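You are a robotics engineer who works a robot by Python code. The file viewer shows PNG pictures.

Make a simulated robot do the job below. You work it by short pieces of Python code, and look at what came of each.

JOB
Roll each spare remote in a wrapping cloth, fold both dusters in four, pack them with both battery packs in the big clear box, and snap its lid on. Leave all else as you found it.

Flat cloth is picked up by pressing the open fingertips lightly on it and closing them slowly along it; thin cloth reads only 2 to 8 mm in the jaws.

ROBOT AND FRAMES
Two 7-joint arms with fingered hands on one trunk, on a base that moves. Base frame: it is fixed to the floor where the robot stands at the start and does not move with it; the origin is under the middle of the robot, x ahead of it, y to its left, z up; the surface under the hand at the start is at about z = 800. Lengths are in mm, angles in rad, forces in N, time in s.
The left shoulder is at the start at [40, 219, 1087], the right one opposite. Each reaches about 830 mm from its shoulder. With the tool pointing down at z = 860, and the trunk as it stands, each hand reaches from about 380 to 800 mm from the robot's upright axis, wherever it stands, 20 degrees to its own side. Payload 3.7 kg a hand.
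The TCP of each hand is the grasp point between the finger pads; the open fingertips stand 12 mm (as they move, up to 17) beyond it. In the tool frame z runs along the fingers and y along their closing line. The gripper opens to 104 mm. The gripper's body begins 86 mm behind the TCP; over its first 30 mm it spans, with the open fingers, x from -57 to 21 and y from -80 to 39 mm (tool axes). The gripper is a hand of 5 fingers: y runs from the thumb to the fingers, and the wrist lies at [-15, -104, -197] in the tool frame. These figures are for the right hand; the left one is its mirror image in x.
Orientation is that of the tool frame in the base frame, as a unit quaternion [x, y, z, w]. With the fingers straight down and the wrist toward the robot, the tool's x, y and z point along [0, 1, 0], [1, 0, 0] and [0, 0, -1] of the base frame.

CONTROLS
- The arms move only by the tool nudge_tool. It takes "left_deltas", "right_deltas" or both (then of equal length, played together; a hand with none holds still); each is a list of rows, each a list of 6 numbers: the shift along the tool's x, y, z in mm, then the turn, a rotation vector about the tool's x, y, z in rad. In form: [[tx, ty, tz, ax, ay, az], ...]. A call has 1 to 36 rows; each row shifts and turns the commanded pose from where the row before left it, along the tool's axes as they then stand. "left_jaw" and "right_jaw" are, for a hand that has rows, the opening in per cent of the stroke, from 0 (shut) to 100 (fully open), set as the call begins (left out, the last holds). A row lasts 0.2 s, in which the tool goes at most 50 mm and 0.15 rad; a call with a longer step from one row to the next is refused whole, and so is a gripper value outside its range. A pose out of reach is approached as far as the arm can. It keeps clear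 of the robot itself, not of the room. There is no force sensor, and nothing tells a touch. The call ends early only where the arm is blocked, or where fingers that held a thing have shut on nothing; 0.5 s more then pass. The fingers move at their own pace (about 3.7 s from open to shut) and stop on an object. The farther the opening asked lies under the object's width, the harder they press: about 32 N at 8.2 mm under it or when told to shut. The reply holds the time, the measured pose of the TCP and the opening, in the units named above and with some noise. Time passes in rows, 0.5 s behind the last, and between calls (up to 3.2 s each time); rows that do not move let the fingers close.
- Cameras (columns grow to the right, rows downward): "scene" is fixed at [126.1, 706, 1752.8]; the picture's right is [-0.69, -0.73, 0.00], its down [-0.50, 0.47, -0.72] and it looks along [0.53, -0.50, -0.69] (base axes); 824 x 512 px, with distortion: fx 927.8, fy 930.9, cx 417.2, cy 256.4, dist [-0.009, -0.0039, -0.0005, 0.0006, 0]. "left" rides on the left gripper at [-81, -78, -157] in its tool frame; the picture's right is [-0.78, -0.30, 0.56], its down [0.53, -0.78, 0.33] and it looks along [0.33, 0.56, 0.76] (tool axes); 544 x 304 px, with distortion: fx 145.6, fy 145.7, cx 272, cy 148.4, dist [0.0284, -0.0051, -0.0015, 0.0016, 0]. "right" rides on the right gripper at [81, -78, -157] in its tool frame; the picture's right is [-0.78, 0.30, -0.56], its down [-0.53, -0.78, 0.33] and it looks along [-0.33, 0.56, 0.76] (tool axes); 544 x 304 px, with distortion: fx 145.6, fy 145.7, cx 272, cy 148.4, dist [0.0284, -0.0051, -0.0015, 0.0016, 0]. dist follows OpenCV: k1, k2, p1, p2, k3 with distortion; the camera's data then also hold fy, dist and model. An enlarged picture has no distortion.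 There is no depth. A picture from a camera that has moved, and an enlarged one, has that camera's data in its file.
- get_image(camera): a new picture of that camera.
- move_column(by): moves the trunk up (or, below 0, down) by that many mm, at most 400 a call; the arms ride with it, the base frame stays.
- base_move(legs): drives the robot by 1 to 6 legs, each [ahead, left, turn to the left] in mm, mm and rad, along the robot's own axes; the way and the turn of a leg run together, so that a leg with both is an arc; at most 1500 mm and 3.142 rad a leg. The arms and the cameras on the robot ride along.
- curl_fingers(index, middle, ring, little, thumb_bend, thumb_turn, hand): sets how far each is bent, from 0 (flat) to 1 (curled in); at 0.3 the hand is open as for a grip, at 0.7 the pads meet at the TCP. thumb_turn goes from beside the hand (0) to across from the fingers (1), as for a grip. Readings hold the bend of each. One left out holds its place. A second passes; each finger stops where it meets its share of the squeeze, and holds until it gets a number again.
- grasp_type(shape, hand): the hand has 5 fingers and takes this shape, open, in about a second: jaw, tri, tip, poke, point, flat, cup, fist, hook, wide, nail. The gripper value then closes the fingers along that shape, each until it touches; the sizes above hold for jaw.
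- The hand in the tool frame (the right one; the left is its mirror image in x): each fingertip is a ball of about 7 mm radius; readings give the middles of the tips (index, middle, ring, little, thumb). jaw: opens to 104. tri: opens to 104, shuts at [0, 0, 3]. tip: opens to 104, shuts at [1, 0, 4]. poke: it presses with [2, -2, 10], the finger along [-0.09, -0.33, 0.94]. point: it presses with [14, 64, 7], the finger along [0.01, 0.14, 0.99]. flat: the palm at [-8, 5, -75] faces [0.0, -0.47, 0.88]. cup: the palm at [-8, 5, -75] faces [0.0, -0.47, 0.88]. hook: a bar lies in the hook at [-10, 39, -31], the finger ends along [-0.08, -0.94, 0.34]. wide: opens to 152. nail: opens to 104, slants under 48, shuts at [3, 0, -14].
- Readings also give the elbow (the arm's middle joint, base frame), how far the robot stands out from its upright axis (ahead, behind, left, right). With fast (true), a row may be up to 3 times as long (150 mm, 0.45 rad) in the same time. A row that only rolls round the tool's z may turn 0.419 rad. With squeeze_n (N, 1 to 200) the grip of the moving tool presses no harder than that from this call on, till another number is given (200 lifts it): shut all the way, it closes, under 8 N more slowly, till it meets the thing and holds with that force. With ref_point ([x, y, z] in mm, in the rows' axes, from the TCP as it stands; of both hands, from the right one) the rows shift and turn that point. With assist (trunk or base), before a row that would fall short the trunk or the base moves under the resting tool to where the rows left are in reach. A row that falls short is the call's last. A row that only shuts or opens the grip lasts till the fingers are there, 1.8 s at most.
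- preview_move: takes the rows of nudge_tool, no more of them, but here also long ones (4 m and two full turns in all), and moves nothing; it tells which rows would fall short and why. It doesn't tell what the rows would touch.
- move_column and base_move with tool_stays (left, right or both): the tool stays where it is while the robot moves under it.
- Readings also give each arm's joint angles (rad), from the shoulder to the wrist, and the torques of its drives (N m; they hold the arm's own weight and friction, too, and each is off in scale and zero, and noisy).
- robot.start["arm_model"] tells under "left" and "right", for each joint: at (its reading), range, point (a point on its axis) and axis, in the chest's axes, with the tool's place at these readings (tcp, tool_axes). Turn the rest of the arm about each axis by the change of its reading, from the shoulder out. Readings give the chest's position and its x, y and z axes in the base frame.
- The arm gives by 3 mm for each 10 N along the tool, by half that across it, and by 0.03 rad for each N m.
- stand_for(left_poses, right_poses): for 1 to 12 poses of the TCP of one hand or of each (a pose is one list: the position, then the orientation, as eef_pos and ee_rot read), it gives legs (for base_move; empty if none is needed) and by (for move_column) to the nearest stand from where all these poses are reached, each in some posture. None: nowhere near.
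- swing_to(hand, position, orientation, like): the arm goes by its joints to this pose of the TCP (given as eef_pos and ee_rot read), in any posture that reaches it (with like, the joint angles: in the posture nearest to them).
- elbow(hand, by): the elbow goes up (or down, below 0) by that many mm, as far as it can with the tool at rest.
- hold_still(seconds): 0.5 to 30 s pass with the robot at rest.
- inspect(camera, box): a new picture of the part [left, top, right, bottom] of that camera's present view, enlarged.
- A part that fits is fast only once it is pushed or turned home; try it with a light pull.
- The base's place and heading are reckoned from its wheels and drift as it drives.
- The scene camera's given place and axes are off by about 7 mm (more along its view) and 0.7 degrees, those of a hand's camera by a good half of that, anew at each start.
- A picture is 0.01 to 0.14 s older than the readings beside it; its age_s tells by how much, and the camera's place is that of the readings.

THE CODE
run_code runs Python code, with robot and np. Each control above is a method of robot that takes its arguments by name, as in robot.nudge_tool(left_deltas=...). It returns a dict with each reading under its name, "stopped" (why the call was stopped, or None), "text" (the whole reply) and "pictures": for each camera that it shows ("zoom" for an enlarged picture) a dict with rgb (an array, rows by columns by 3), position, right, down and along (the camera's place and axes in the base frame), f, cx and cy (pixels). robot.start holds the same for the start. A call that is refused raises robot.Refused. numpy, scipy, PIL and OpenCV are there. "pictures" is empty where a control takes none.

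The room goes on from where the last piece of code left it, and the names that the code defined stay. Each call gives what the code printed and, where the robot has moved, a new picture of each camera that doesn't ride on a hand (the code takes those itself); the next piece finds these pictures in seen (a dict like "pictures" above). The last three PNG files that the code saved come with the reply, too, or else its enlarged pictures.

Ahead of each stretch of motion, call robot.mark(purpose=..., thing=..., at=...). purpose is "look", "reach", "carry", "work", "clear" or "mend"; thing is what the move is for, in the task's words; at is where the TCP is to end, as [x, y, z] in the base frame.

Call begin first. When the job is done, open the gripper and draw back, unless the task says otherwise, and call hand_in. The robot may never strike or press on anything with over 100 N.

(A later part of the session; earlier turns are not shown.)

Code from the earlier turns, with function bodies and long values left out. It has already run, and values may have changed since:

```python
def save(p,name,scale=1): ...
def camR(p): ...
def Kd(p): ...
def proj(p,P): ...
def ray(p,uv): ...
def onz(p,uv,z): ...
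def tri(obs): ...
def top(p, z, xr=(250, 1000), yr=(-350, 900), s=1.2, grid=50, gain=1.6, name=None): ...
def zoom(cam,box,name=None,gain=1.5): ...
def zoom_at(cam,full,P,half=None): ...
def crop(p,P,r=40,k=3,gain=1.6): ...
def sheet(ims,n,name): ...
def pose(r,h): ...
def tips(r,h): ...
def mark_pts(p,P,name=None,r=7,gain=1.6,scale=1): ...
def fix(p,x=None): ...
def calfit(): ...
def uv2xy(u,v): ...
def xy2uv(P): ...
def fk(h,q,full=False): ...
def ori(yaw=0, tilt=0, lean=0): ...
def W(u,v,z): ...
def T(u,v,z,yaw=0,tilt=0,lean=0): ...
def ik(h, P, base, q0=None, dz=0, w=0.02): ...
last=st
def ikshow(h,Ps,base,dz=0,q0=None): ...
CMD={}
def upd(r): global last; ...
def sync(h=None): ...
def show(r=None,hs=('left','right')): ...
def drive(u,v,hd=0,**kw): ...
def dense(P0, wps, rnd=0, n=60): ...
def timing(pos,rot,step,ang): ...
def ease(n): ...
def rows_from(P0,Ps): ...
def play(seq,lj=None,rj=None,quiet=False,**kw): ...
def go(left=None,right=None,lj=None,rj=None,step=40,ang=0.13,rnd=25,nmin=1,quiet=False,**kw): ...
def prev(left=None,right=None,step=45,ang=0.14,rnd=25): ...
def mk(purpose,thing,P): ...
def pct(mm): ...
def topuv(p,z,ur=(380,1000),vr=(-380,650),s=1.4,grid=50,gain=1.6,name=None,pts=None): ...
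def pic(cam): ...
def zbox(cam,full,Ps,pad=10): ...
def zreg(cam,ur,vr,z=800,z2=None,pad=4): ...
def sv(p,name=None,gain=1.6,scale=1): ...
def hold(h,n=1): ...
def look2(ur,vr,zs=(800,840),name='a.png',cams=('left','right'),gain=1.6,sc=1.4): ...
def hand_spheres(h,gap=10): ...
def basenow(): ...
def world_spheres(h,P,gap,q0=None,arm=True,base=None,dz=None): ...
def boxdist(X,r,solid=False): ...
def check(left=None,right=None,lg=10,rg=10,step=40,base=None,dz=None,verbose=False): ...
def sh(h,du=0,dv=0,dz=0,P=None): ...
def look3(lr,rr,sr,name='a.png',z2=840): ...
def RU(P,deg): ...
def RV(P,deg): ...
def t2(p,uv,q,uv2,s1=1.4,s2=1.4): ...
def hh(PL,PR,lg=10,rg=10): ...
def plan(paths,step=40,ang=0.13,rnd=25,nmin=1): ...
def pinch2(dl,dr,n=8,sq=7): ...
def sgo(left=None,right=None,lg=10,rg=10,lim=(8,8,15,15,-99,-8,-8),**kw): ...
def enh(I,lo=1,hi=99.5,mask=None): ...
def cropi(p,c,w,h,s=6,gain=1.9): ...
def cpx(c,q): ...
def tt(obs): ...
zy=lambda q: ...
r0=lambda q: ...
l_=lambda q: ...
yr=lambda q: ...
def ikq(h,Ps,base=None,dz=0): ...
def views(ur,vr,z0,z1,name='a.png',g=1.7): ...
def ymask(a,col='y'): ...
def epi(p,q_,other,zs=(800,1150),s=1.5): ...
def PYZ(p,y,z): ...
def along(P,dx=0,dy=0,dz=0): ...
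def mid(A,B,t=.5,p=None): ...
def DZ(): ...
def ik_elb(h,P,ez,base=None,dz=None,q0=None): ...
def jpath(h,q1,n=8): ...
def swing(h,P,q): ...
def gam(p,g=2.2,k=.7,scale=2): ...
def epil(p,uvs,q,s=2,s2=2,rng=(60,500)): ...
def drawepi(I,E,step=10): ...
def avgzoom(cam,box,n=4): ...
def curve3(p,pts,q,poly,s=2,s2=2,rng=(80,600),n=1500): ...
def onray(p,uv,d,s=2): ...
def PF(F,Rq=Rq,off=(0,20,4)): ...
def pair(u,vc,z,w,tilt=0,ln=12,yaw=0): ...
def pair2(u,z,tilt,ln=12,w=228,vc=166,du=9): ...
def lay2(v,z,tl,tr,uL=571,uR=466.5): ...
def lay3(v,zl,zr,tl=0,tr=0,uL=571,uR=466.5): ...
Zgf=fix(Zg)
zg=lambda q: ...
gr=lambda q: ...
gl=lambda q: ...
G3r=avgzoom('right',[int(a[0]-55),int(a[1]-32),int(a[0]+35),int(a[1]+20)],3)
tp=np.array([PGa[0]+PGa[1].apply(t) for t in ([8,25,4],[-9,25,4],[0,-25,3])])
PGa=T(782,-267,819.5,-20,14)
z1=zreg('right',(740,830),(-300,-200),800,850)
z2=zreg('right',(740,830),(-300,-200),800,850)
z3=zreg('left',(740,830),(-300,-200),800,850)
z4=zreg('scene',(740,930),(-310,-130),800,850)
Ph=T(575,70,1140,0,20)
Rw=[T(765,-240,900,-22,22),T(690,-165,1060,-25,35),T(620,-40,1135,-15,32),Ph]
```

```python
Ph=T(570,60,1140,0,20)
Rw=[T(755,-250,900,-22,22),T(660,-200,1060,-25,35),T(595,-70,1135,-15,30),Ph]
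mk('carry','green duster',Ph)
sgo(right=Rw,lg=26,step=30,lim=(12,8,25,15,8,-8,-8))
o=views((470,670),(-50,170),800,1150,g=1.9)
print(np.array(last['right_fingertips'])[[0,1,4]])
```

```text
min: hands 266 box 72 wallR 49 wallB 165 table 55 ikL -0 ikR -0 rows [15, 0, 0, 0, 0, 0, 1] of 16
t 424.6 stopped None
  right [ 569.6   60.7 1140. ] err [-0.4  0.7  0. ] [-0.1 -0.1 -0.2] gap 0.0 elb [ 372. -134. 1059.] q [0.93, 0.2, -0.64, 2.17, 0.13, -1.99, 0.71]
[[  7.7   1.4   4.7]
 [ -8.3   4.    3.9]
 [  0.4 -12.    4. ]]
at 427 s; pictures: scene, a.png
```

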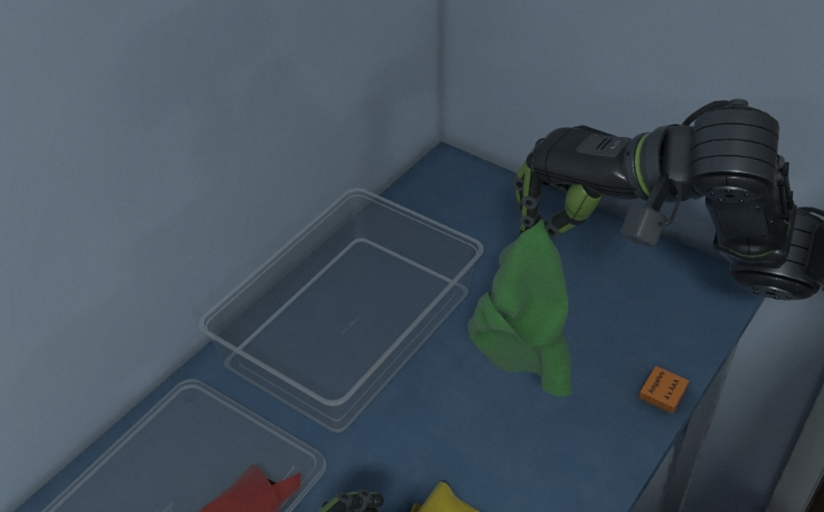

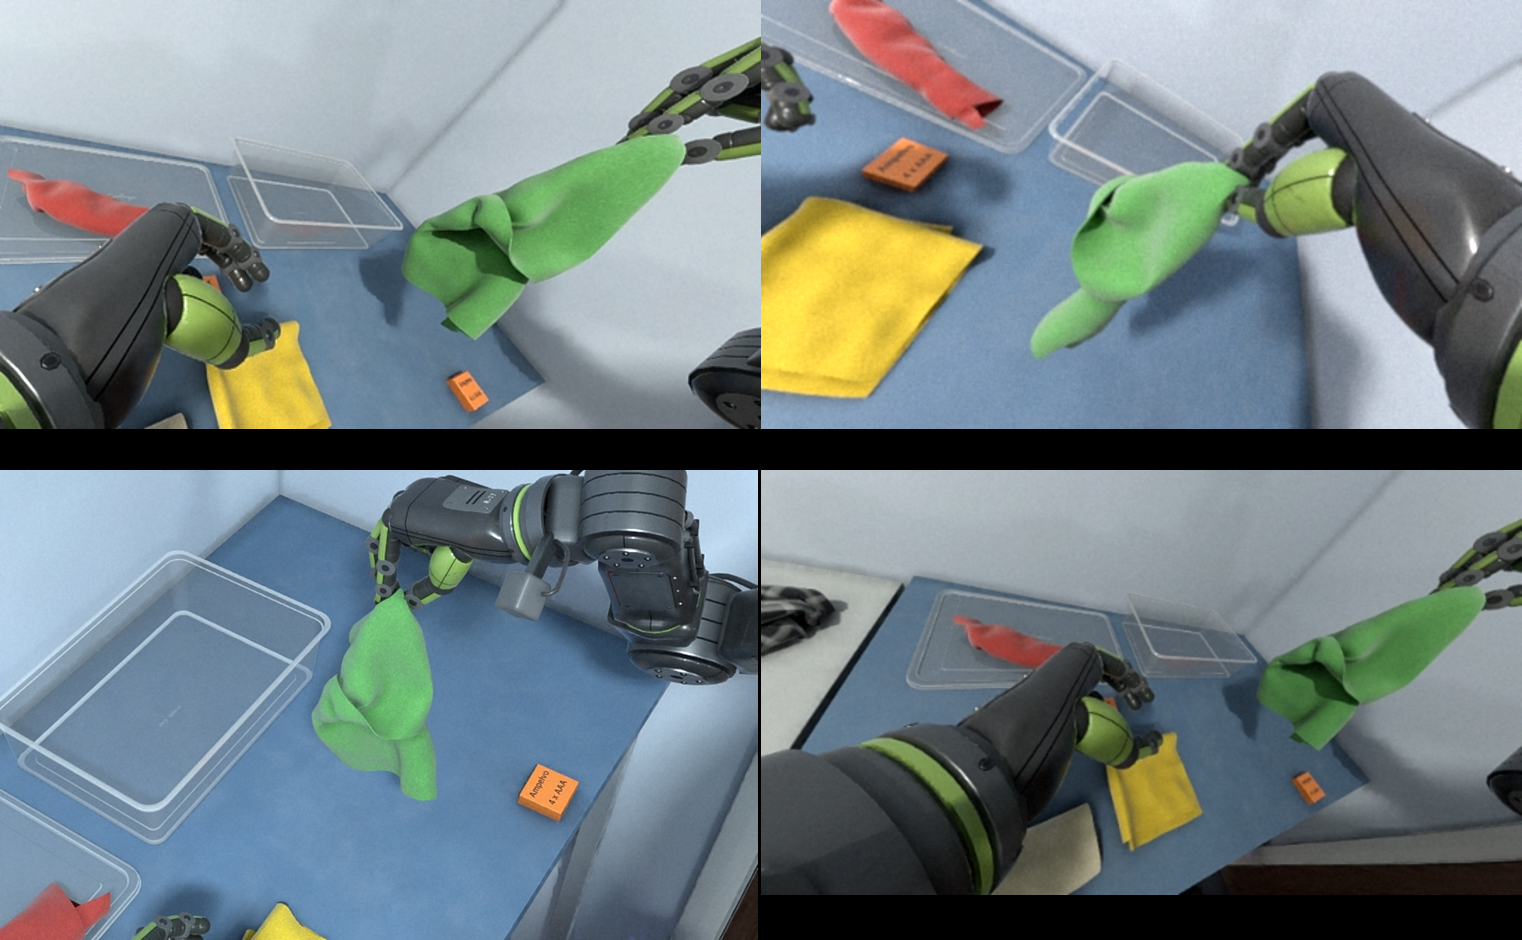

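```python
Zl=avgzoom('left',[345,125,440,235],2); Zr=avgzoom('right',[175,130,290,255],2); Zs=avgzoom('scene',[440,210,620,410],2)
sheet([gam(Zl,2.1,.9,2),gam(Zr,1.9,.9,2)],1,'a.png'); gam(Zs,1.9,.9,1.6).save('b.png')
```

```text
at 427 s; pictures: a.png, b.png
```

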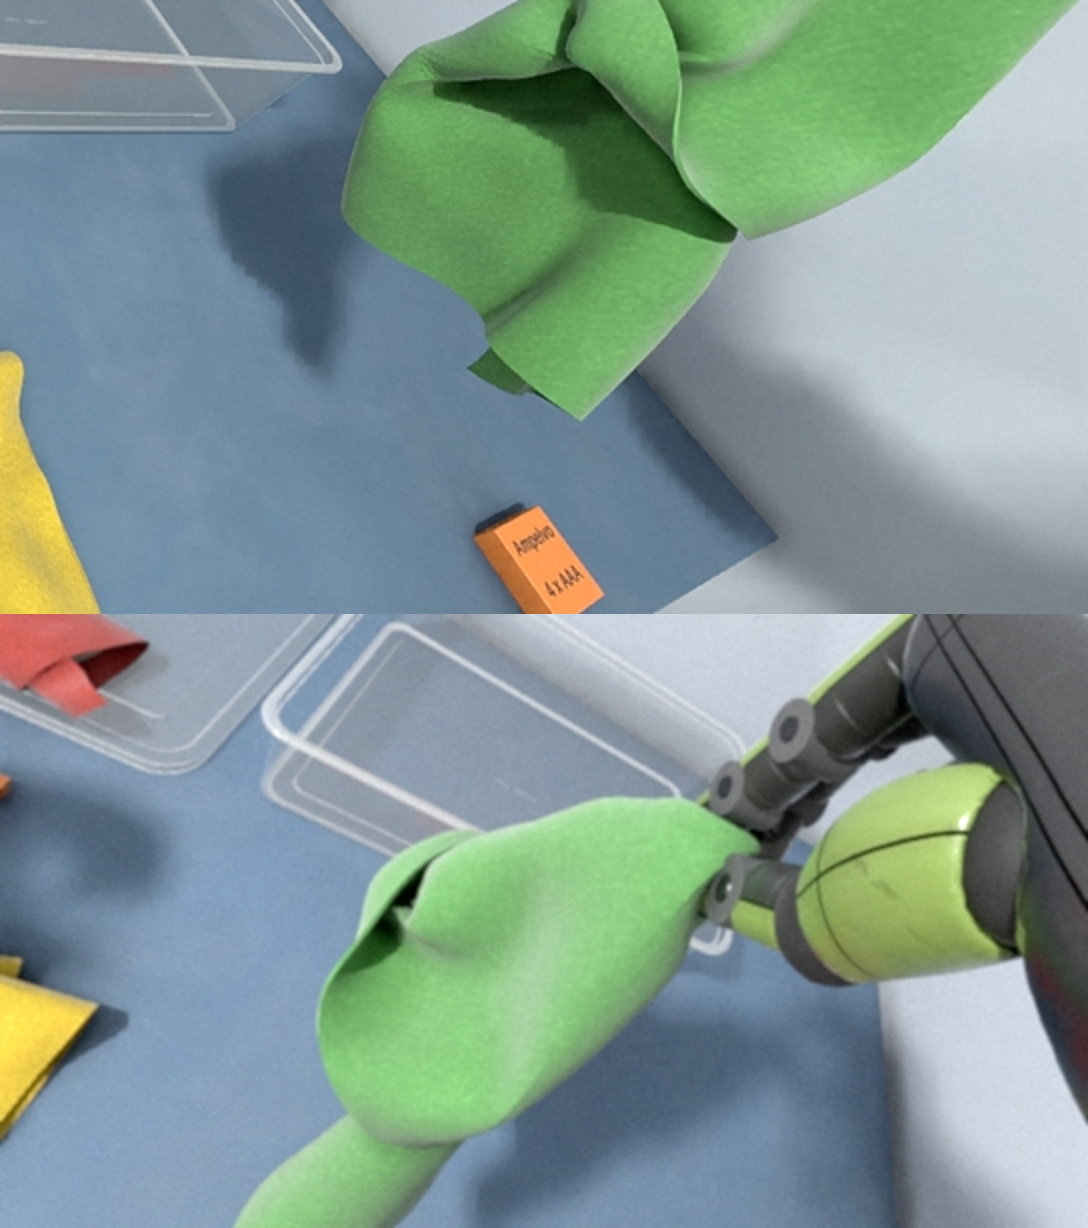

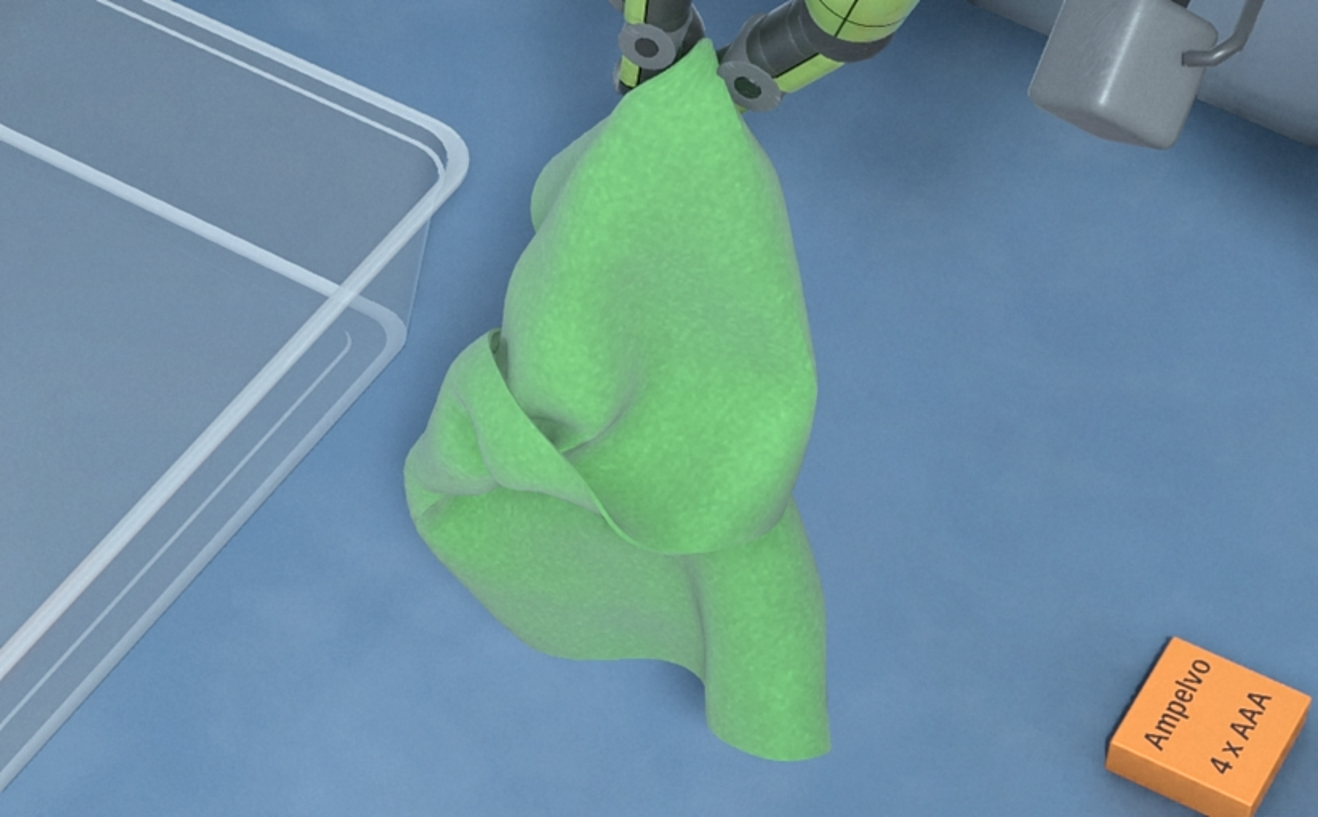

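```python
mk('work','green duster, shake out',CMD['right'])
P0=CMD['right']; seq=[sh('right',0,0,z,P0) for z in (45,-45,45,-45,0,0)]
print([round(ik('right',p,basenow(),None,DZ())[1],1) for p in seq[:2]],ik('right',seq[0],basenow(),None,DZ())[2][3].round(0))
play({'right':seq},fast=True)
Zl=zreg('left',(470,670),(-50,170),850,1150); Zs=zreg('scene',(470,670),(-50,170),850,1150)
sheet([gam(Zl,2.1,.9,1.6),gam(Zs,1.9,.9,1)],2,'a.png'); print(np.array(last['right_fingertips'])[[0,1,4]])
```

```text
[np.float64(0.0), np.float64(0.0)] [ 399. -166. 1130.]
t 428.9 stopped None
  right [ 569.3   61.  1139.5] err [-0.7  1.  -0.5] [-0.  -0.  -0.1] gap 0.0 elb [ 385. -188. 1111.] q [1.1, 0.38, -0.85, 2.17, 0.35, -1.92, 0.99]
[[  7.7   1.4   4.7]
 [ -8.3   4.    3.9]
 [  0.4 -12.    4. ]]
at 431 s; pictures: scene, a.png
```

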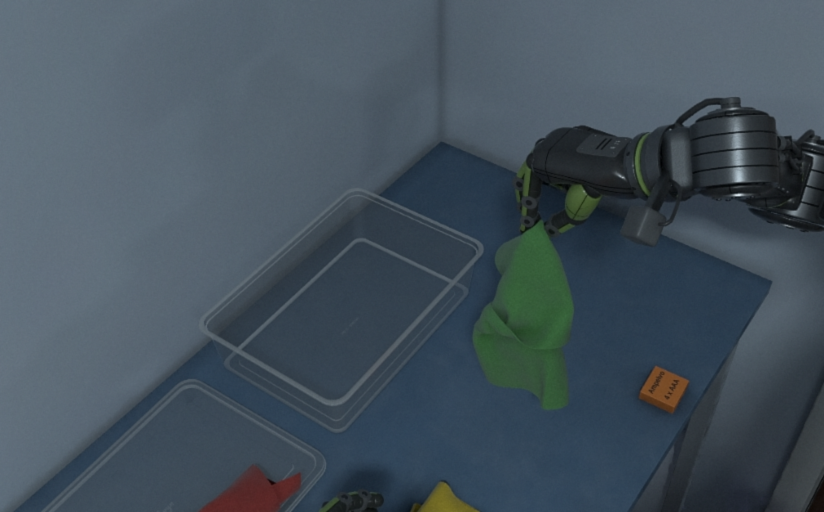

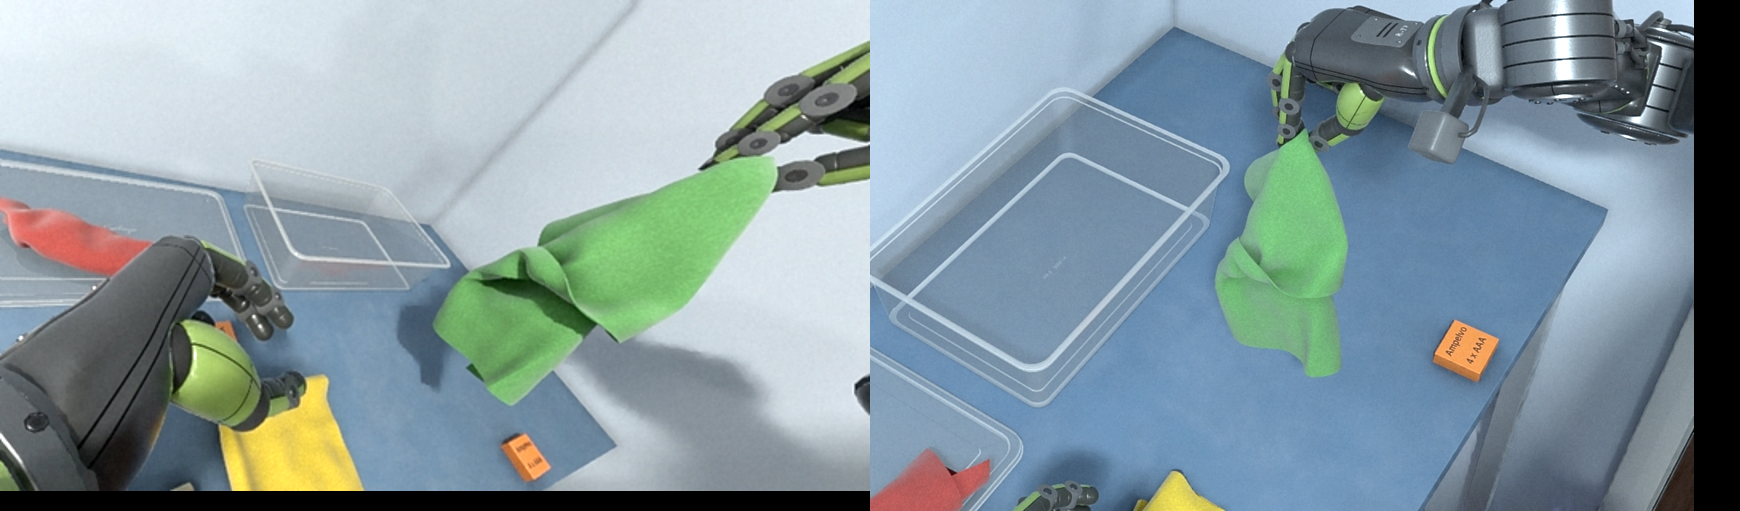

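```python
Ph=T(580,105,1135,75,5)
mk('work','green duster',Ph)
sgo(right=[Ph],lg=26,step=25,ang=.11,lim=(12,8,25,15,8,-8,-8))
Zl=zreg('left',(490,680),(10,200),850,1140); Zs=zreg('scene',(490,680),(10,200),850,1140); Zr=zreg('right',(490,680),(10,200),850,1140)
sheet([gam(Zl,2.1,.9,2),gam(Zr,1.9,.9,2)],1,'a.png'); gam(Zs,1.9,.9,1.6).save('b.png')
```

```text
min: hands 244 box 180 wallR 100 wallB 332 table 148 ikL -0 ikR -0 rows [11, 0, 5, 11, 0, 0, 9] of 12
t 434.2 stopped None
  right [ 579.5  105.8 1134.8] err [-0.5  0.8 -0.2] [-0.1 -0.1 -0.1] gap 0.0 elb [ 399. -185. 1143.] q [1.21, 0.36, -0.69, 1.56, 1.4, -1.57, -0.33]
at 435 s; pictures: scene, a.png, b.png
```

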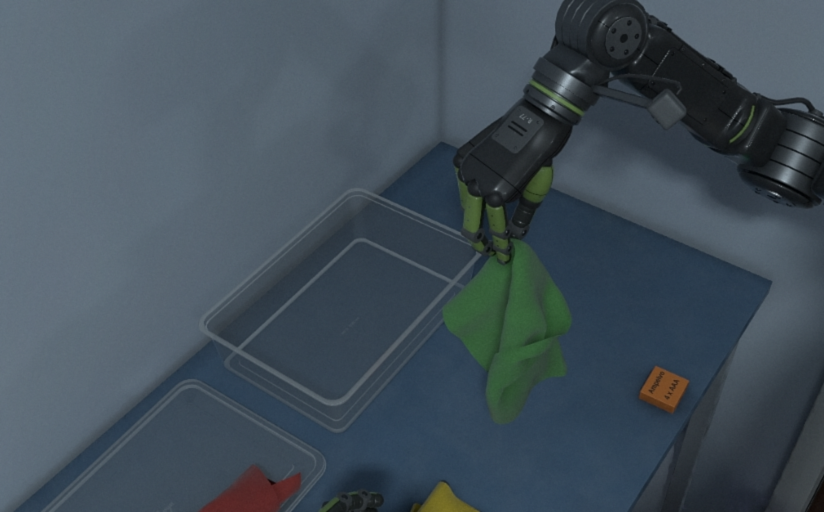

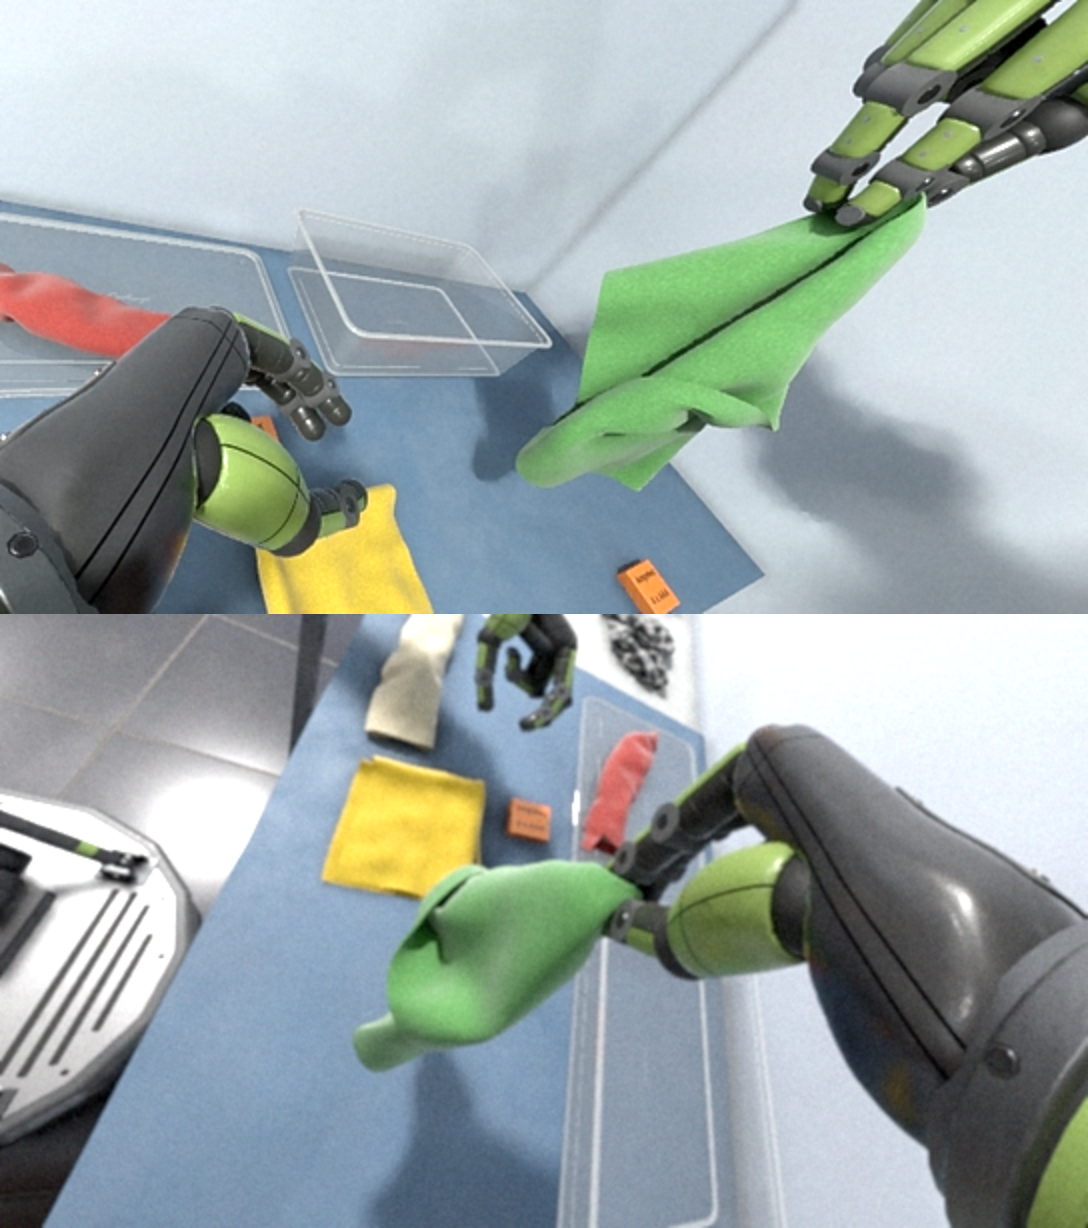

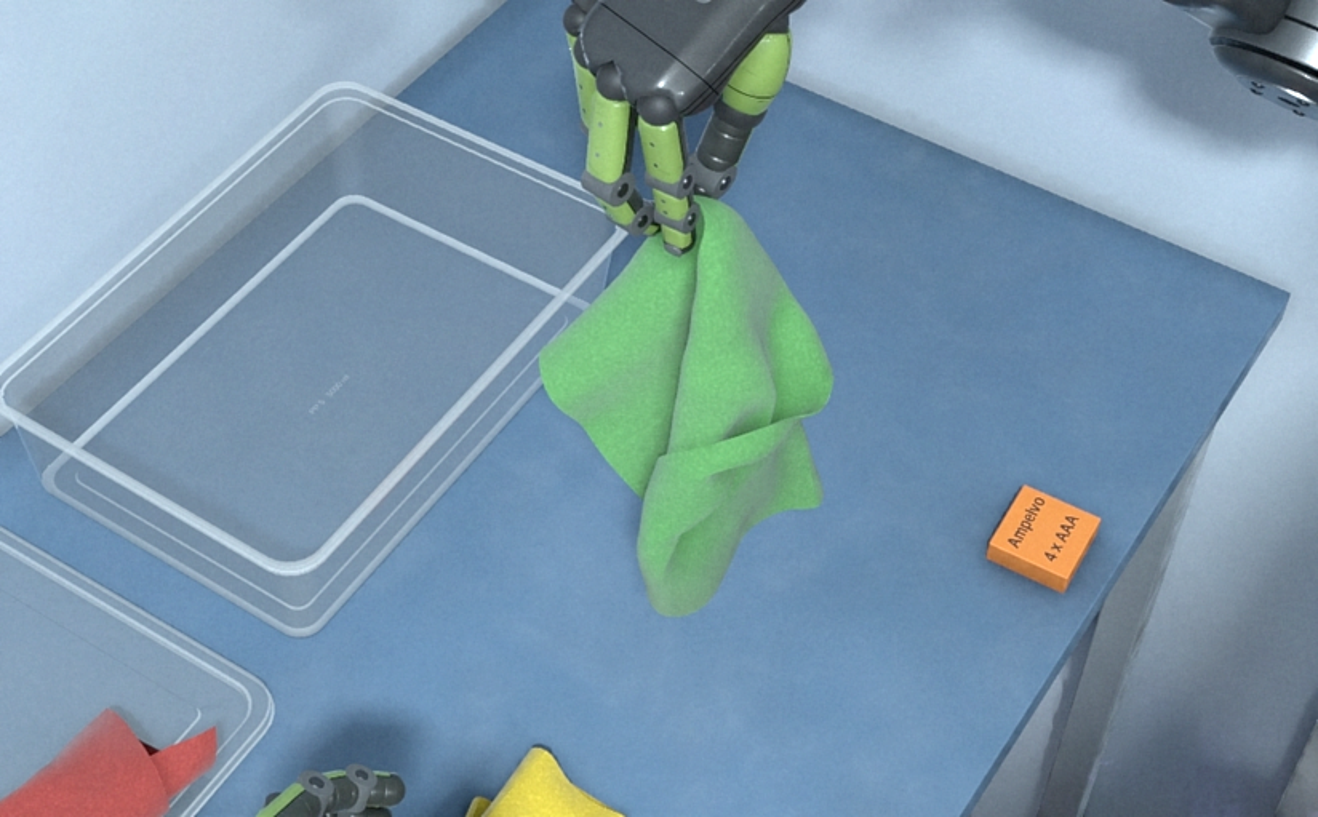

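```python
Zl2=avgzoom('left',[335,150,420,215],3); Zs2=avgzoom('scene',[470,310,580,430],2); Zr2=avgzoom('right',[150,150,250,235],3)
sheet([gam(Zl2,2.1,1.1,2),gam(Zr2,1.7,1.1,2)],1,'a.png'); gam(Zs2,1.9,1.1,1.4).save('b.png')
print('nose',t2(Zl,(520,465),Zs,(672,612),2,1.6),'foot far',t2(Zl,(606,272),Zs,(540,355),2,1.6),'foot near',t2(Zl,(776,430),Zs,(828,405),2,1.6),'cuff end',t2(Zl,(645,378),Zs,(660,455),2,1.6))
```

```text
nose (array([554., 132., 911.]), np.float64(4.2)) foot far (array([ 626.,  133., 1044.]), np.float64(2.2)) foot near (array([ 512.,   71., 1029.]), np.float64(0.7)) cuff end (array([ 560.,  132., 1019.]), np.float64(2.1))
at 435 s; pictures: a.png, b.png
```

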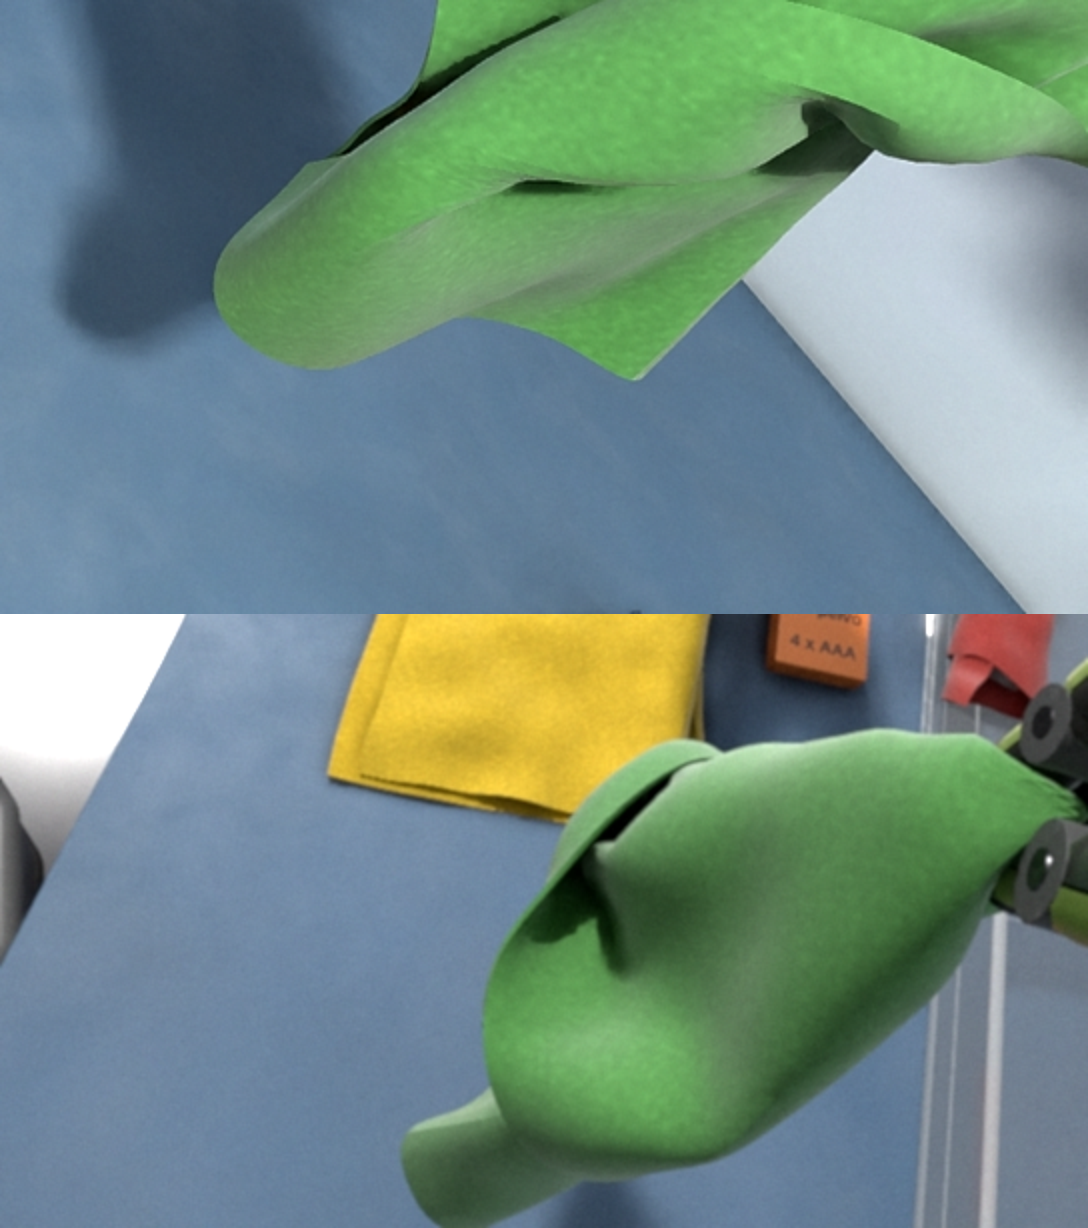

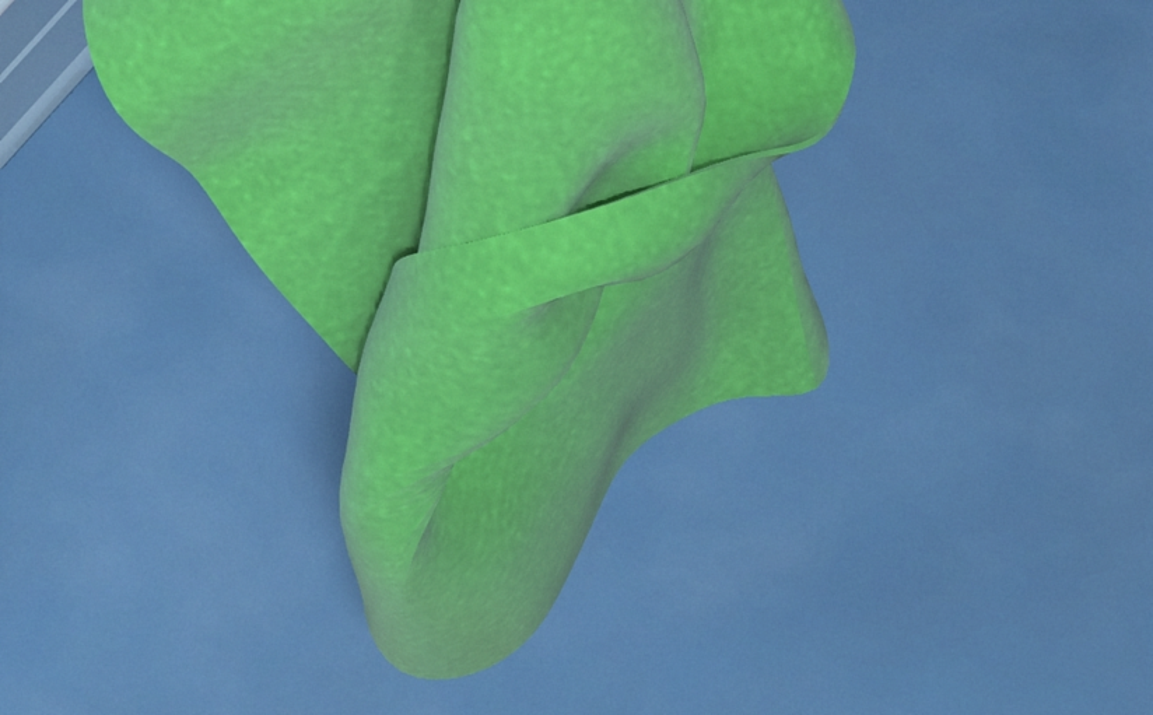

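```python
pl=np.array([(560,1140),(500,1090),(485,1010),(510,940),(560,890),(600,835),(670,775),(715,755)])-[0,614]
Ee=curve3(Zs2,[(845,100),(825,135),(800,147),(770,153),(735,161),(700,170),(640,188),(570,212),(480,237),(415,255)],Zr2,pl,1.4,2,rng=(700,1200))
print('with left');curve3(Zs2,[(770,153),(735,161),(700,170),(640,188),(570,212)],Zl2,[(1088,113),(1030,80),(915,37),(790,2)],1.4,2,rng=(700,1200))
print('bump',t2(Zs2,(695,168),Zr2,(600,848-614),1.4,2),'valley',t2(Zs2,(705,100),Zr2,(615,965-614),1.4,2))
topuv(Zr2,1022,(480,620),(30,170),s=5,grid=10,name='a.png')
```

```text
(845, 100) [ 512.   73. 1037.] res 1.3 [485. 396.]
(825, 135) [ 515.   72. 1026.] res 0.0 [487. 408.]
(800, 147) [ 524.   62. 1007.] res 0.2 [499. 473.]
(770, 153) [ 516.   91. 1038.] res 0.3 [533. 303.]
(735, 161) [ 519.   97. 1040.] res 0.3 [560. 276.]
(700, 170) [ 522.  105. 1042.] res 0.1 [586. 240.]
(640, 188) [ 527.  115. 1044.] res 0.3 [626. 199.]
(570, 212) [ 535.  125. 1042.] res 0.4 [667. 164.]
(480, 237) [ 546.  136. 1038.] res 1.1 [715. 141.]
(415, 255) [ 555.  140. 1030.] res 31.6 [715. 141.]
with left
(770, 153) [ 517.   89. 1036.] res 11.3 [1088.  113.]
(735, 161) [ 520.   96. 1038.] res 0.6 [1069.  102.]
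(700, 170) [ 523.  101. 1038.] res 0.2 [1037.   84.]
(640, 188) [ 530.  109. 1036.] res 0.2 [968.  57.]
(570, 212) [ 538.  119. 1034.] res 0.5 [884.  28.]
bump (array([ 523.,  106., 1044.]), np.float64(0.9)) valley (array([ 533.,   85., 1035.]), np.float64(1.3))
at 435 s; pictures: a.png
```

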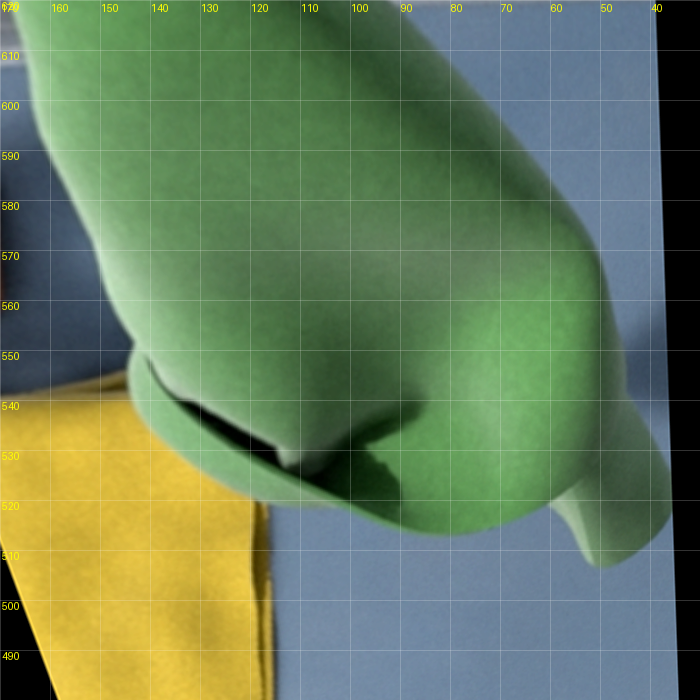

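```python
def LF(F,yaw,tilt=30,lean=0,gy=20):
    Rq=ori(yaw,tilt,lean); return (W(*F)-Rq.apply([0,gy,4]),Rq)
Lw=[LF((500,190,1040),-15,20,-20),LF((512,100,1072),-20),LF((527,88,1062),-20),LF((528,88,1036),-20),LF((533,104,1029),-32),LF((544,119,1025),-45)]
check(left=Lw,lg=26); ikq('left',Lw,dz=DZ()); prev(left=Lw)
pp=np.array([P[0]+P[1].apply(t) for P in Lw[3:] for t in ([-8,20,4],[9,20,4])])
sheet([mark_pts(Zr2,pp,scale=2,gain=1.7),mark_pts(Zs2,pp)],1,'a.png')
```

```text
min: hands 44 box 182 wallR 132 wallB 332 table 160 ikL -0 ikR -0 rows [9, 0, 0, 0, 0, 1, 0] of 14
[ 481.  197. 1037.] err 0.0 [0.7, 0.86, -0.89, 2.43, 0.48, -1.12, 1.15] elb [ 259.  580. 1076.] wr [ 348.  317. 1170.]
[ 494.  107. 1065.] err 0.0 [0.91, 0.37, -1.19, 2.35, 0.03, -1.62, 1.06] elb [ 351.  447. 1055.] wr [ 321.  185. 1184.]
[ 509.   95. 1055.] err 0.0 [0.9, 0.35, -1.2, 2.27, 0.01, -1.56, 1.07] elb [ 352.  440. 1053.] wr [ 336.  173. 1174.]
[ 510.   95. 1029.] err 0.0 [0.86, 0.37, -1.24, 2.24, -0.06, -1.5, 1.09] elb [ 341.  447. 1042.] wr [ 337.  173. 1148.]
[ 517.  114. 1022.] err 0.0 [0.88, 0.58, -1.21, 2.25, 0.13, -1.15, 1.01] elb [ 325.  508. 1065.] wr [ 364.  227. 1141.]
[ 530.  133. 1018.] err 0.0 [0.98, 0.76, -1.26, 2.16, 0.41, -0.74, 0.82] elb [ 314.  554. 1105.] wr [ 407.  277. 1137.]
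14 rows: every row is in reach
left fingertips at the last pose, as now bent (base frame): [[511.0, 205.0, 1026.0], [520.0, 219.0, 1026.0], [486.0, 262.0, 1064.0], [488.0, 274.0, 1069.0], [486.0, 232.0, 1007.0]]
at 435 s; pictures: scene, a.png
```

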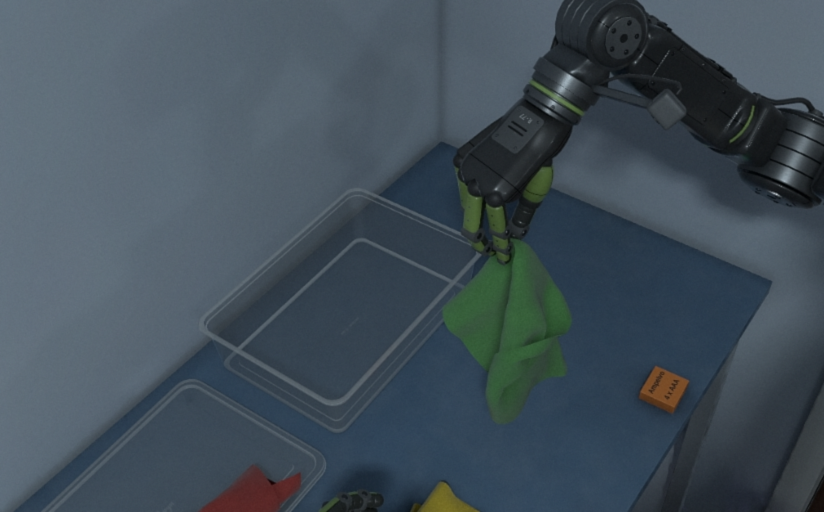

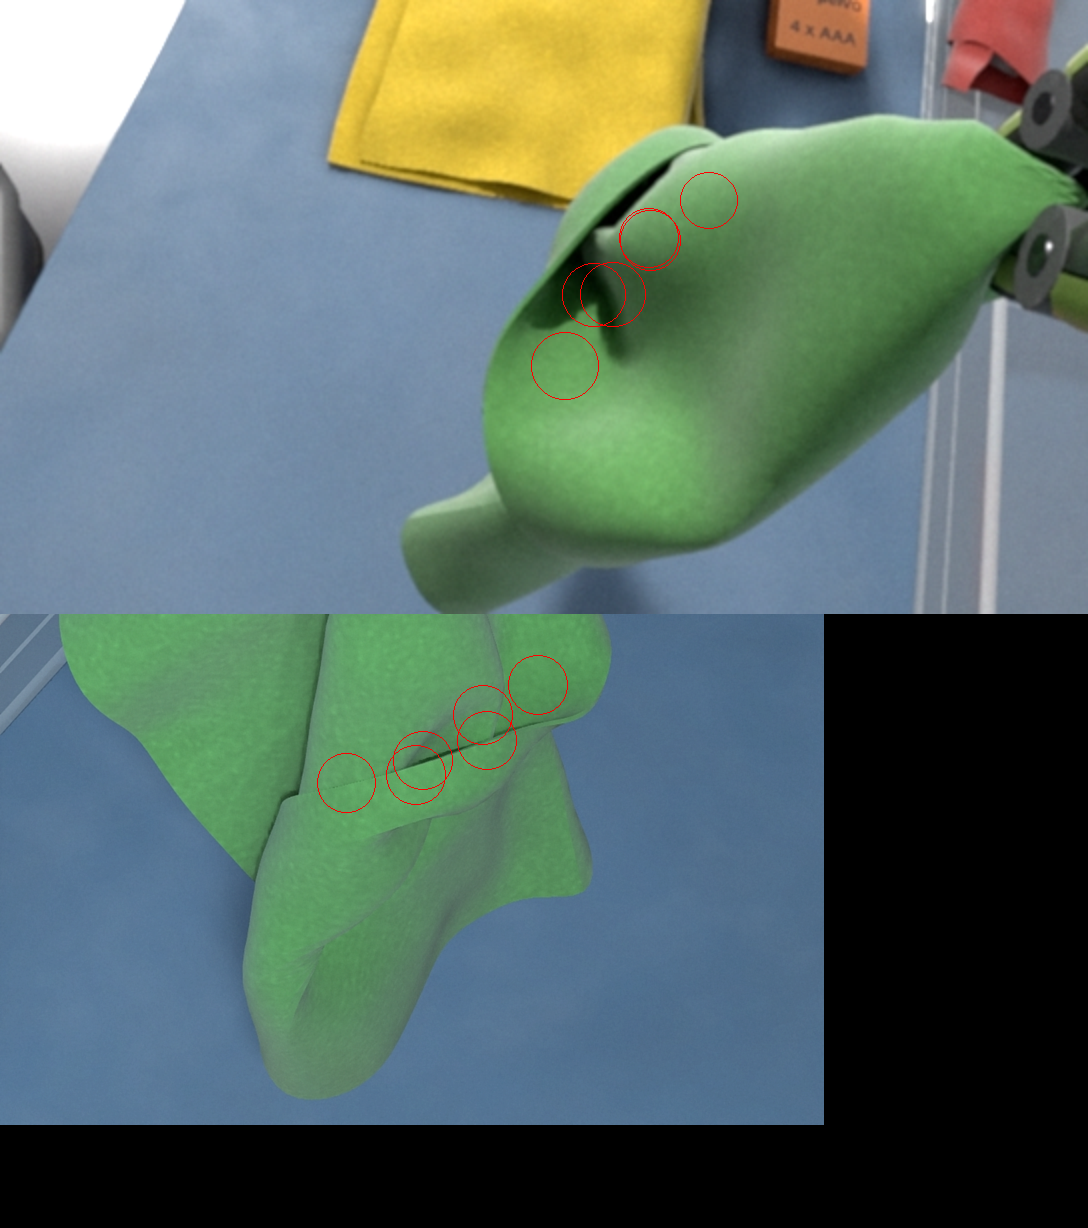

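```python
mk('work','green duster, turned-up corner',Lw[-1])
sgo(left=[LF((500,190,1035),-15,20,-20),LF((510,102,1068),-20),LF((523,89,1056),-20)],lg=26,step=28,lim=(12,8,25,15,8,-8,-8))
Zl3=zreg('left',(500,570),(55,150),980,1070); Zs3=zreg('scene',(500,570),(55,150),980,1070); Zr3=zreg('right',(500,570),(55,150),980,1070)
sheet([gam(Zl3,2,1,1.5),gam(Zr3,1.7,1,1.5),gam(Zs3,1.8,1,1)],2,'a.png')
```

```text
min: hands 41 box 182 wallR 132 wallB 332 table 159 ikL -0 ikR -0 rows [10, 0, 0, 0, 0, 1, 0] of 11
t 438.4 stopped None
  left [ 505.1   94.5 1051.1] err [ 0.2 -1.1  1.6] [-0.  -0.2 -0.2] gap 27.0 elb [ 376.  452. 1094.] q [1.08, 0.38, -1.38, 2.28, 0.06, -1.58, 1.26]
at 439 s; pictures: scene, a.png
```

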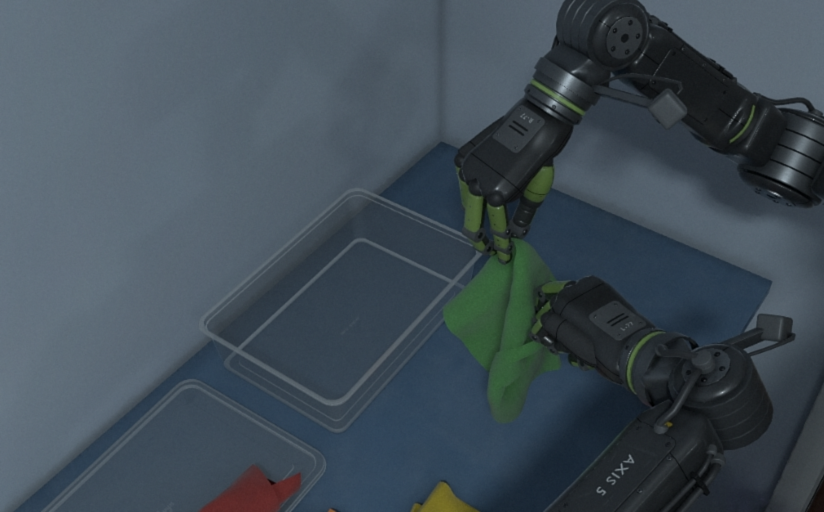

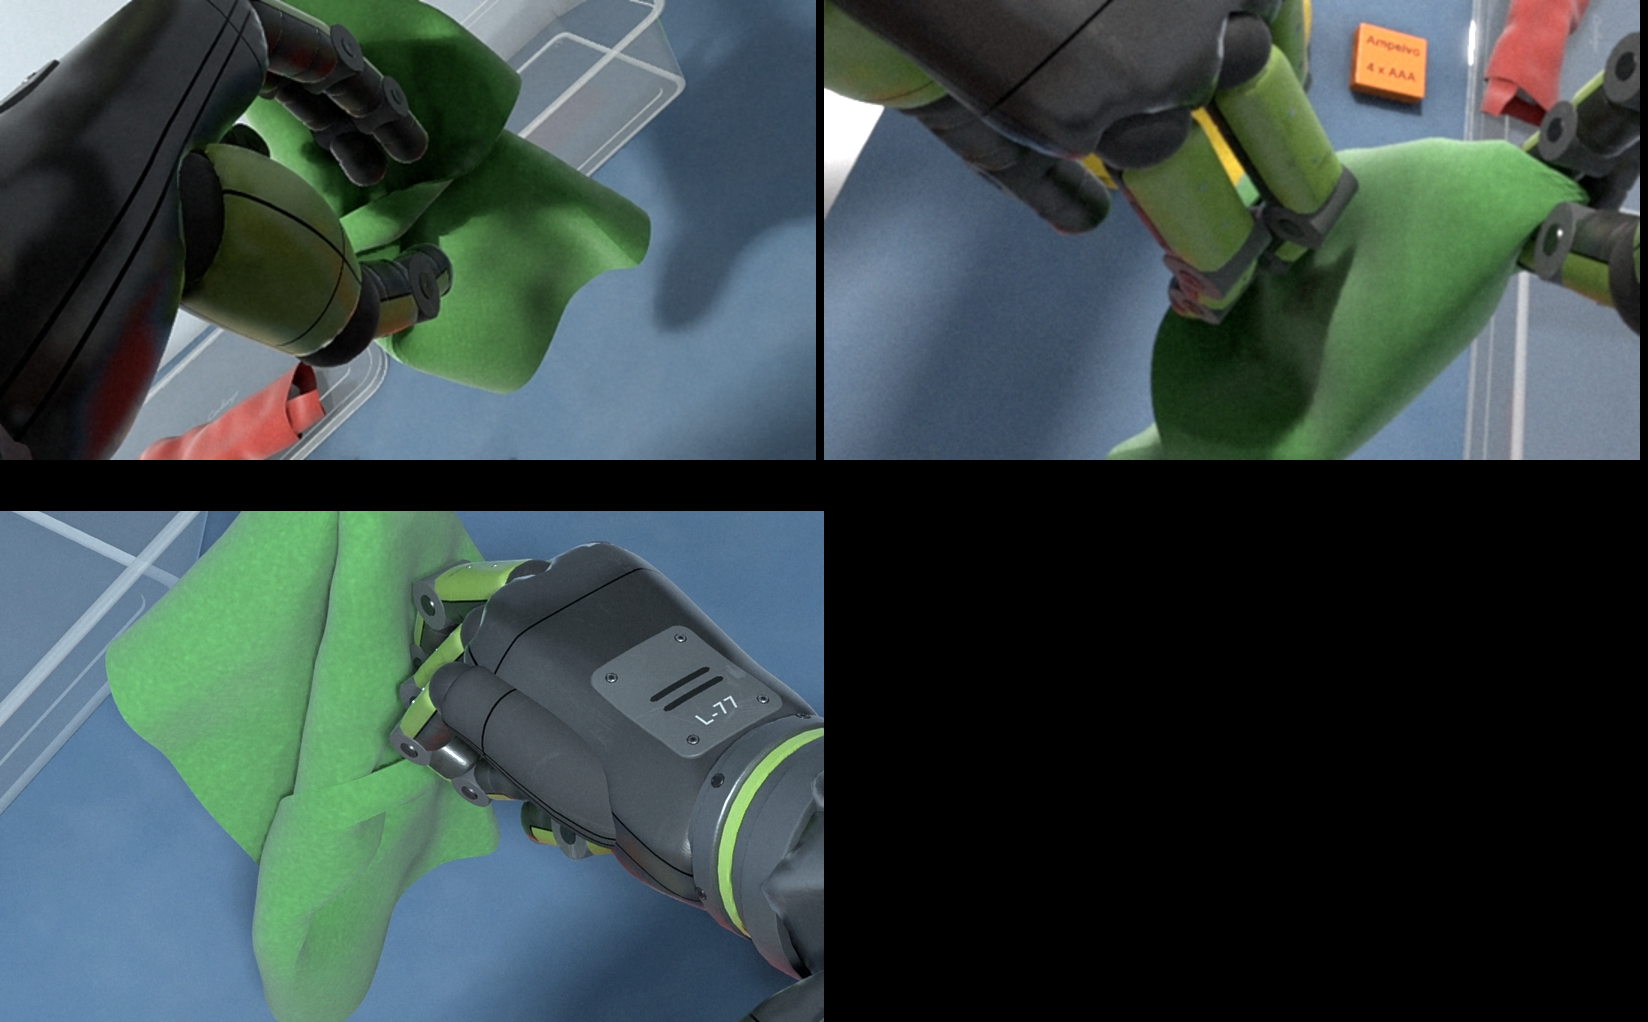

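```python
Ek=curve3(Zl3,[(490,150),(447,180),(395,194),(348,214)],Zs2,[(845,100),(825,135),(800,147),(770,153),(735,161),(700,170),(640,188),(570,212),(480,237)],1.5,1.4,rng=(120,320))
print([xy2uv(t).round(0).tolist() for t in tips(last,'left')[[0,1,4]]])
sgo(left=[LF((529,87,1034),-20),LF((534,103,1027),-32),LF((544,119,1022),-45)],lg=26,step=9,rnd=6,lim=(12,8,25,15,8,-8,-8))
Zl3=zreg('left',(500,590),(55,160),960,1070); Zs3=zreg('scene',(500,590),(55,160),930,1070); Zr3=zreg('right',(500,590),(55,160),980,1070)
sheet([gam(Zl3,2,1,1.5),gam(Zr3,1.7,1,1.5),gam(Zs3,1.8,1,1)],2,'a.png')
```

```text
(490, 150) [ 517.   62. 1033.] res 33.1 [845. 100.]
(447, 180) [ 510.   79. 1040.] res 0.3 [836. 116.]
(395, 194) [ 506.   92. 1051.] res 0.3 [826. 133.]
(348, 214) [ 517.  109. 1051.] res 0.3 [715. 166.]
[[521.0, 81.0, 1058.0], [527.0, 97.0, 1058.0], [490.0, 100.0, 1038.0]]
min: hands 45 box 207 wallR 133 wallB 332 table 220 ikL -0 ikR -0 rows [0, 4, 0, 0, 4, 3, 0] of 5
t 442.0 stopped None
  left [ 530.5  131.5 1015.9] err [ 0.2 -1.2  0.4] [-0.2 -0.2 -0.2] gap 27.0 elb [ 329.  559. 1135.] q [1.14, 0.76, -1.44, 2.17, 0.32, -0.71, 1.02]
at 442 s; pictures: scene, a.png
```

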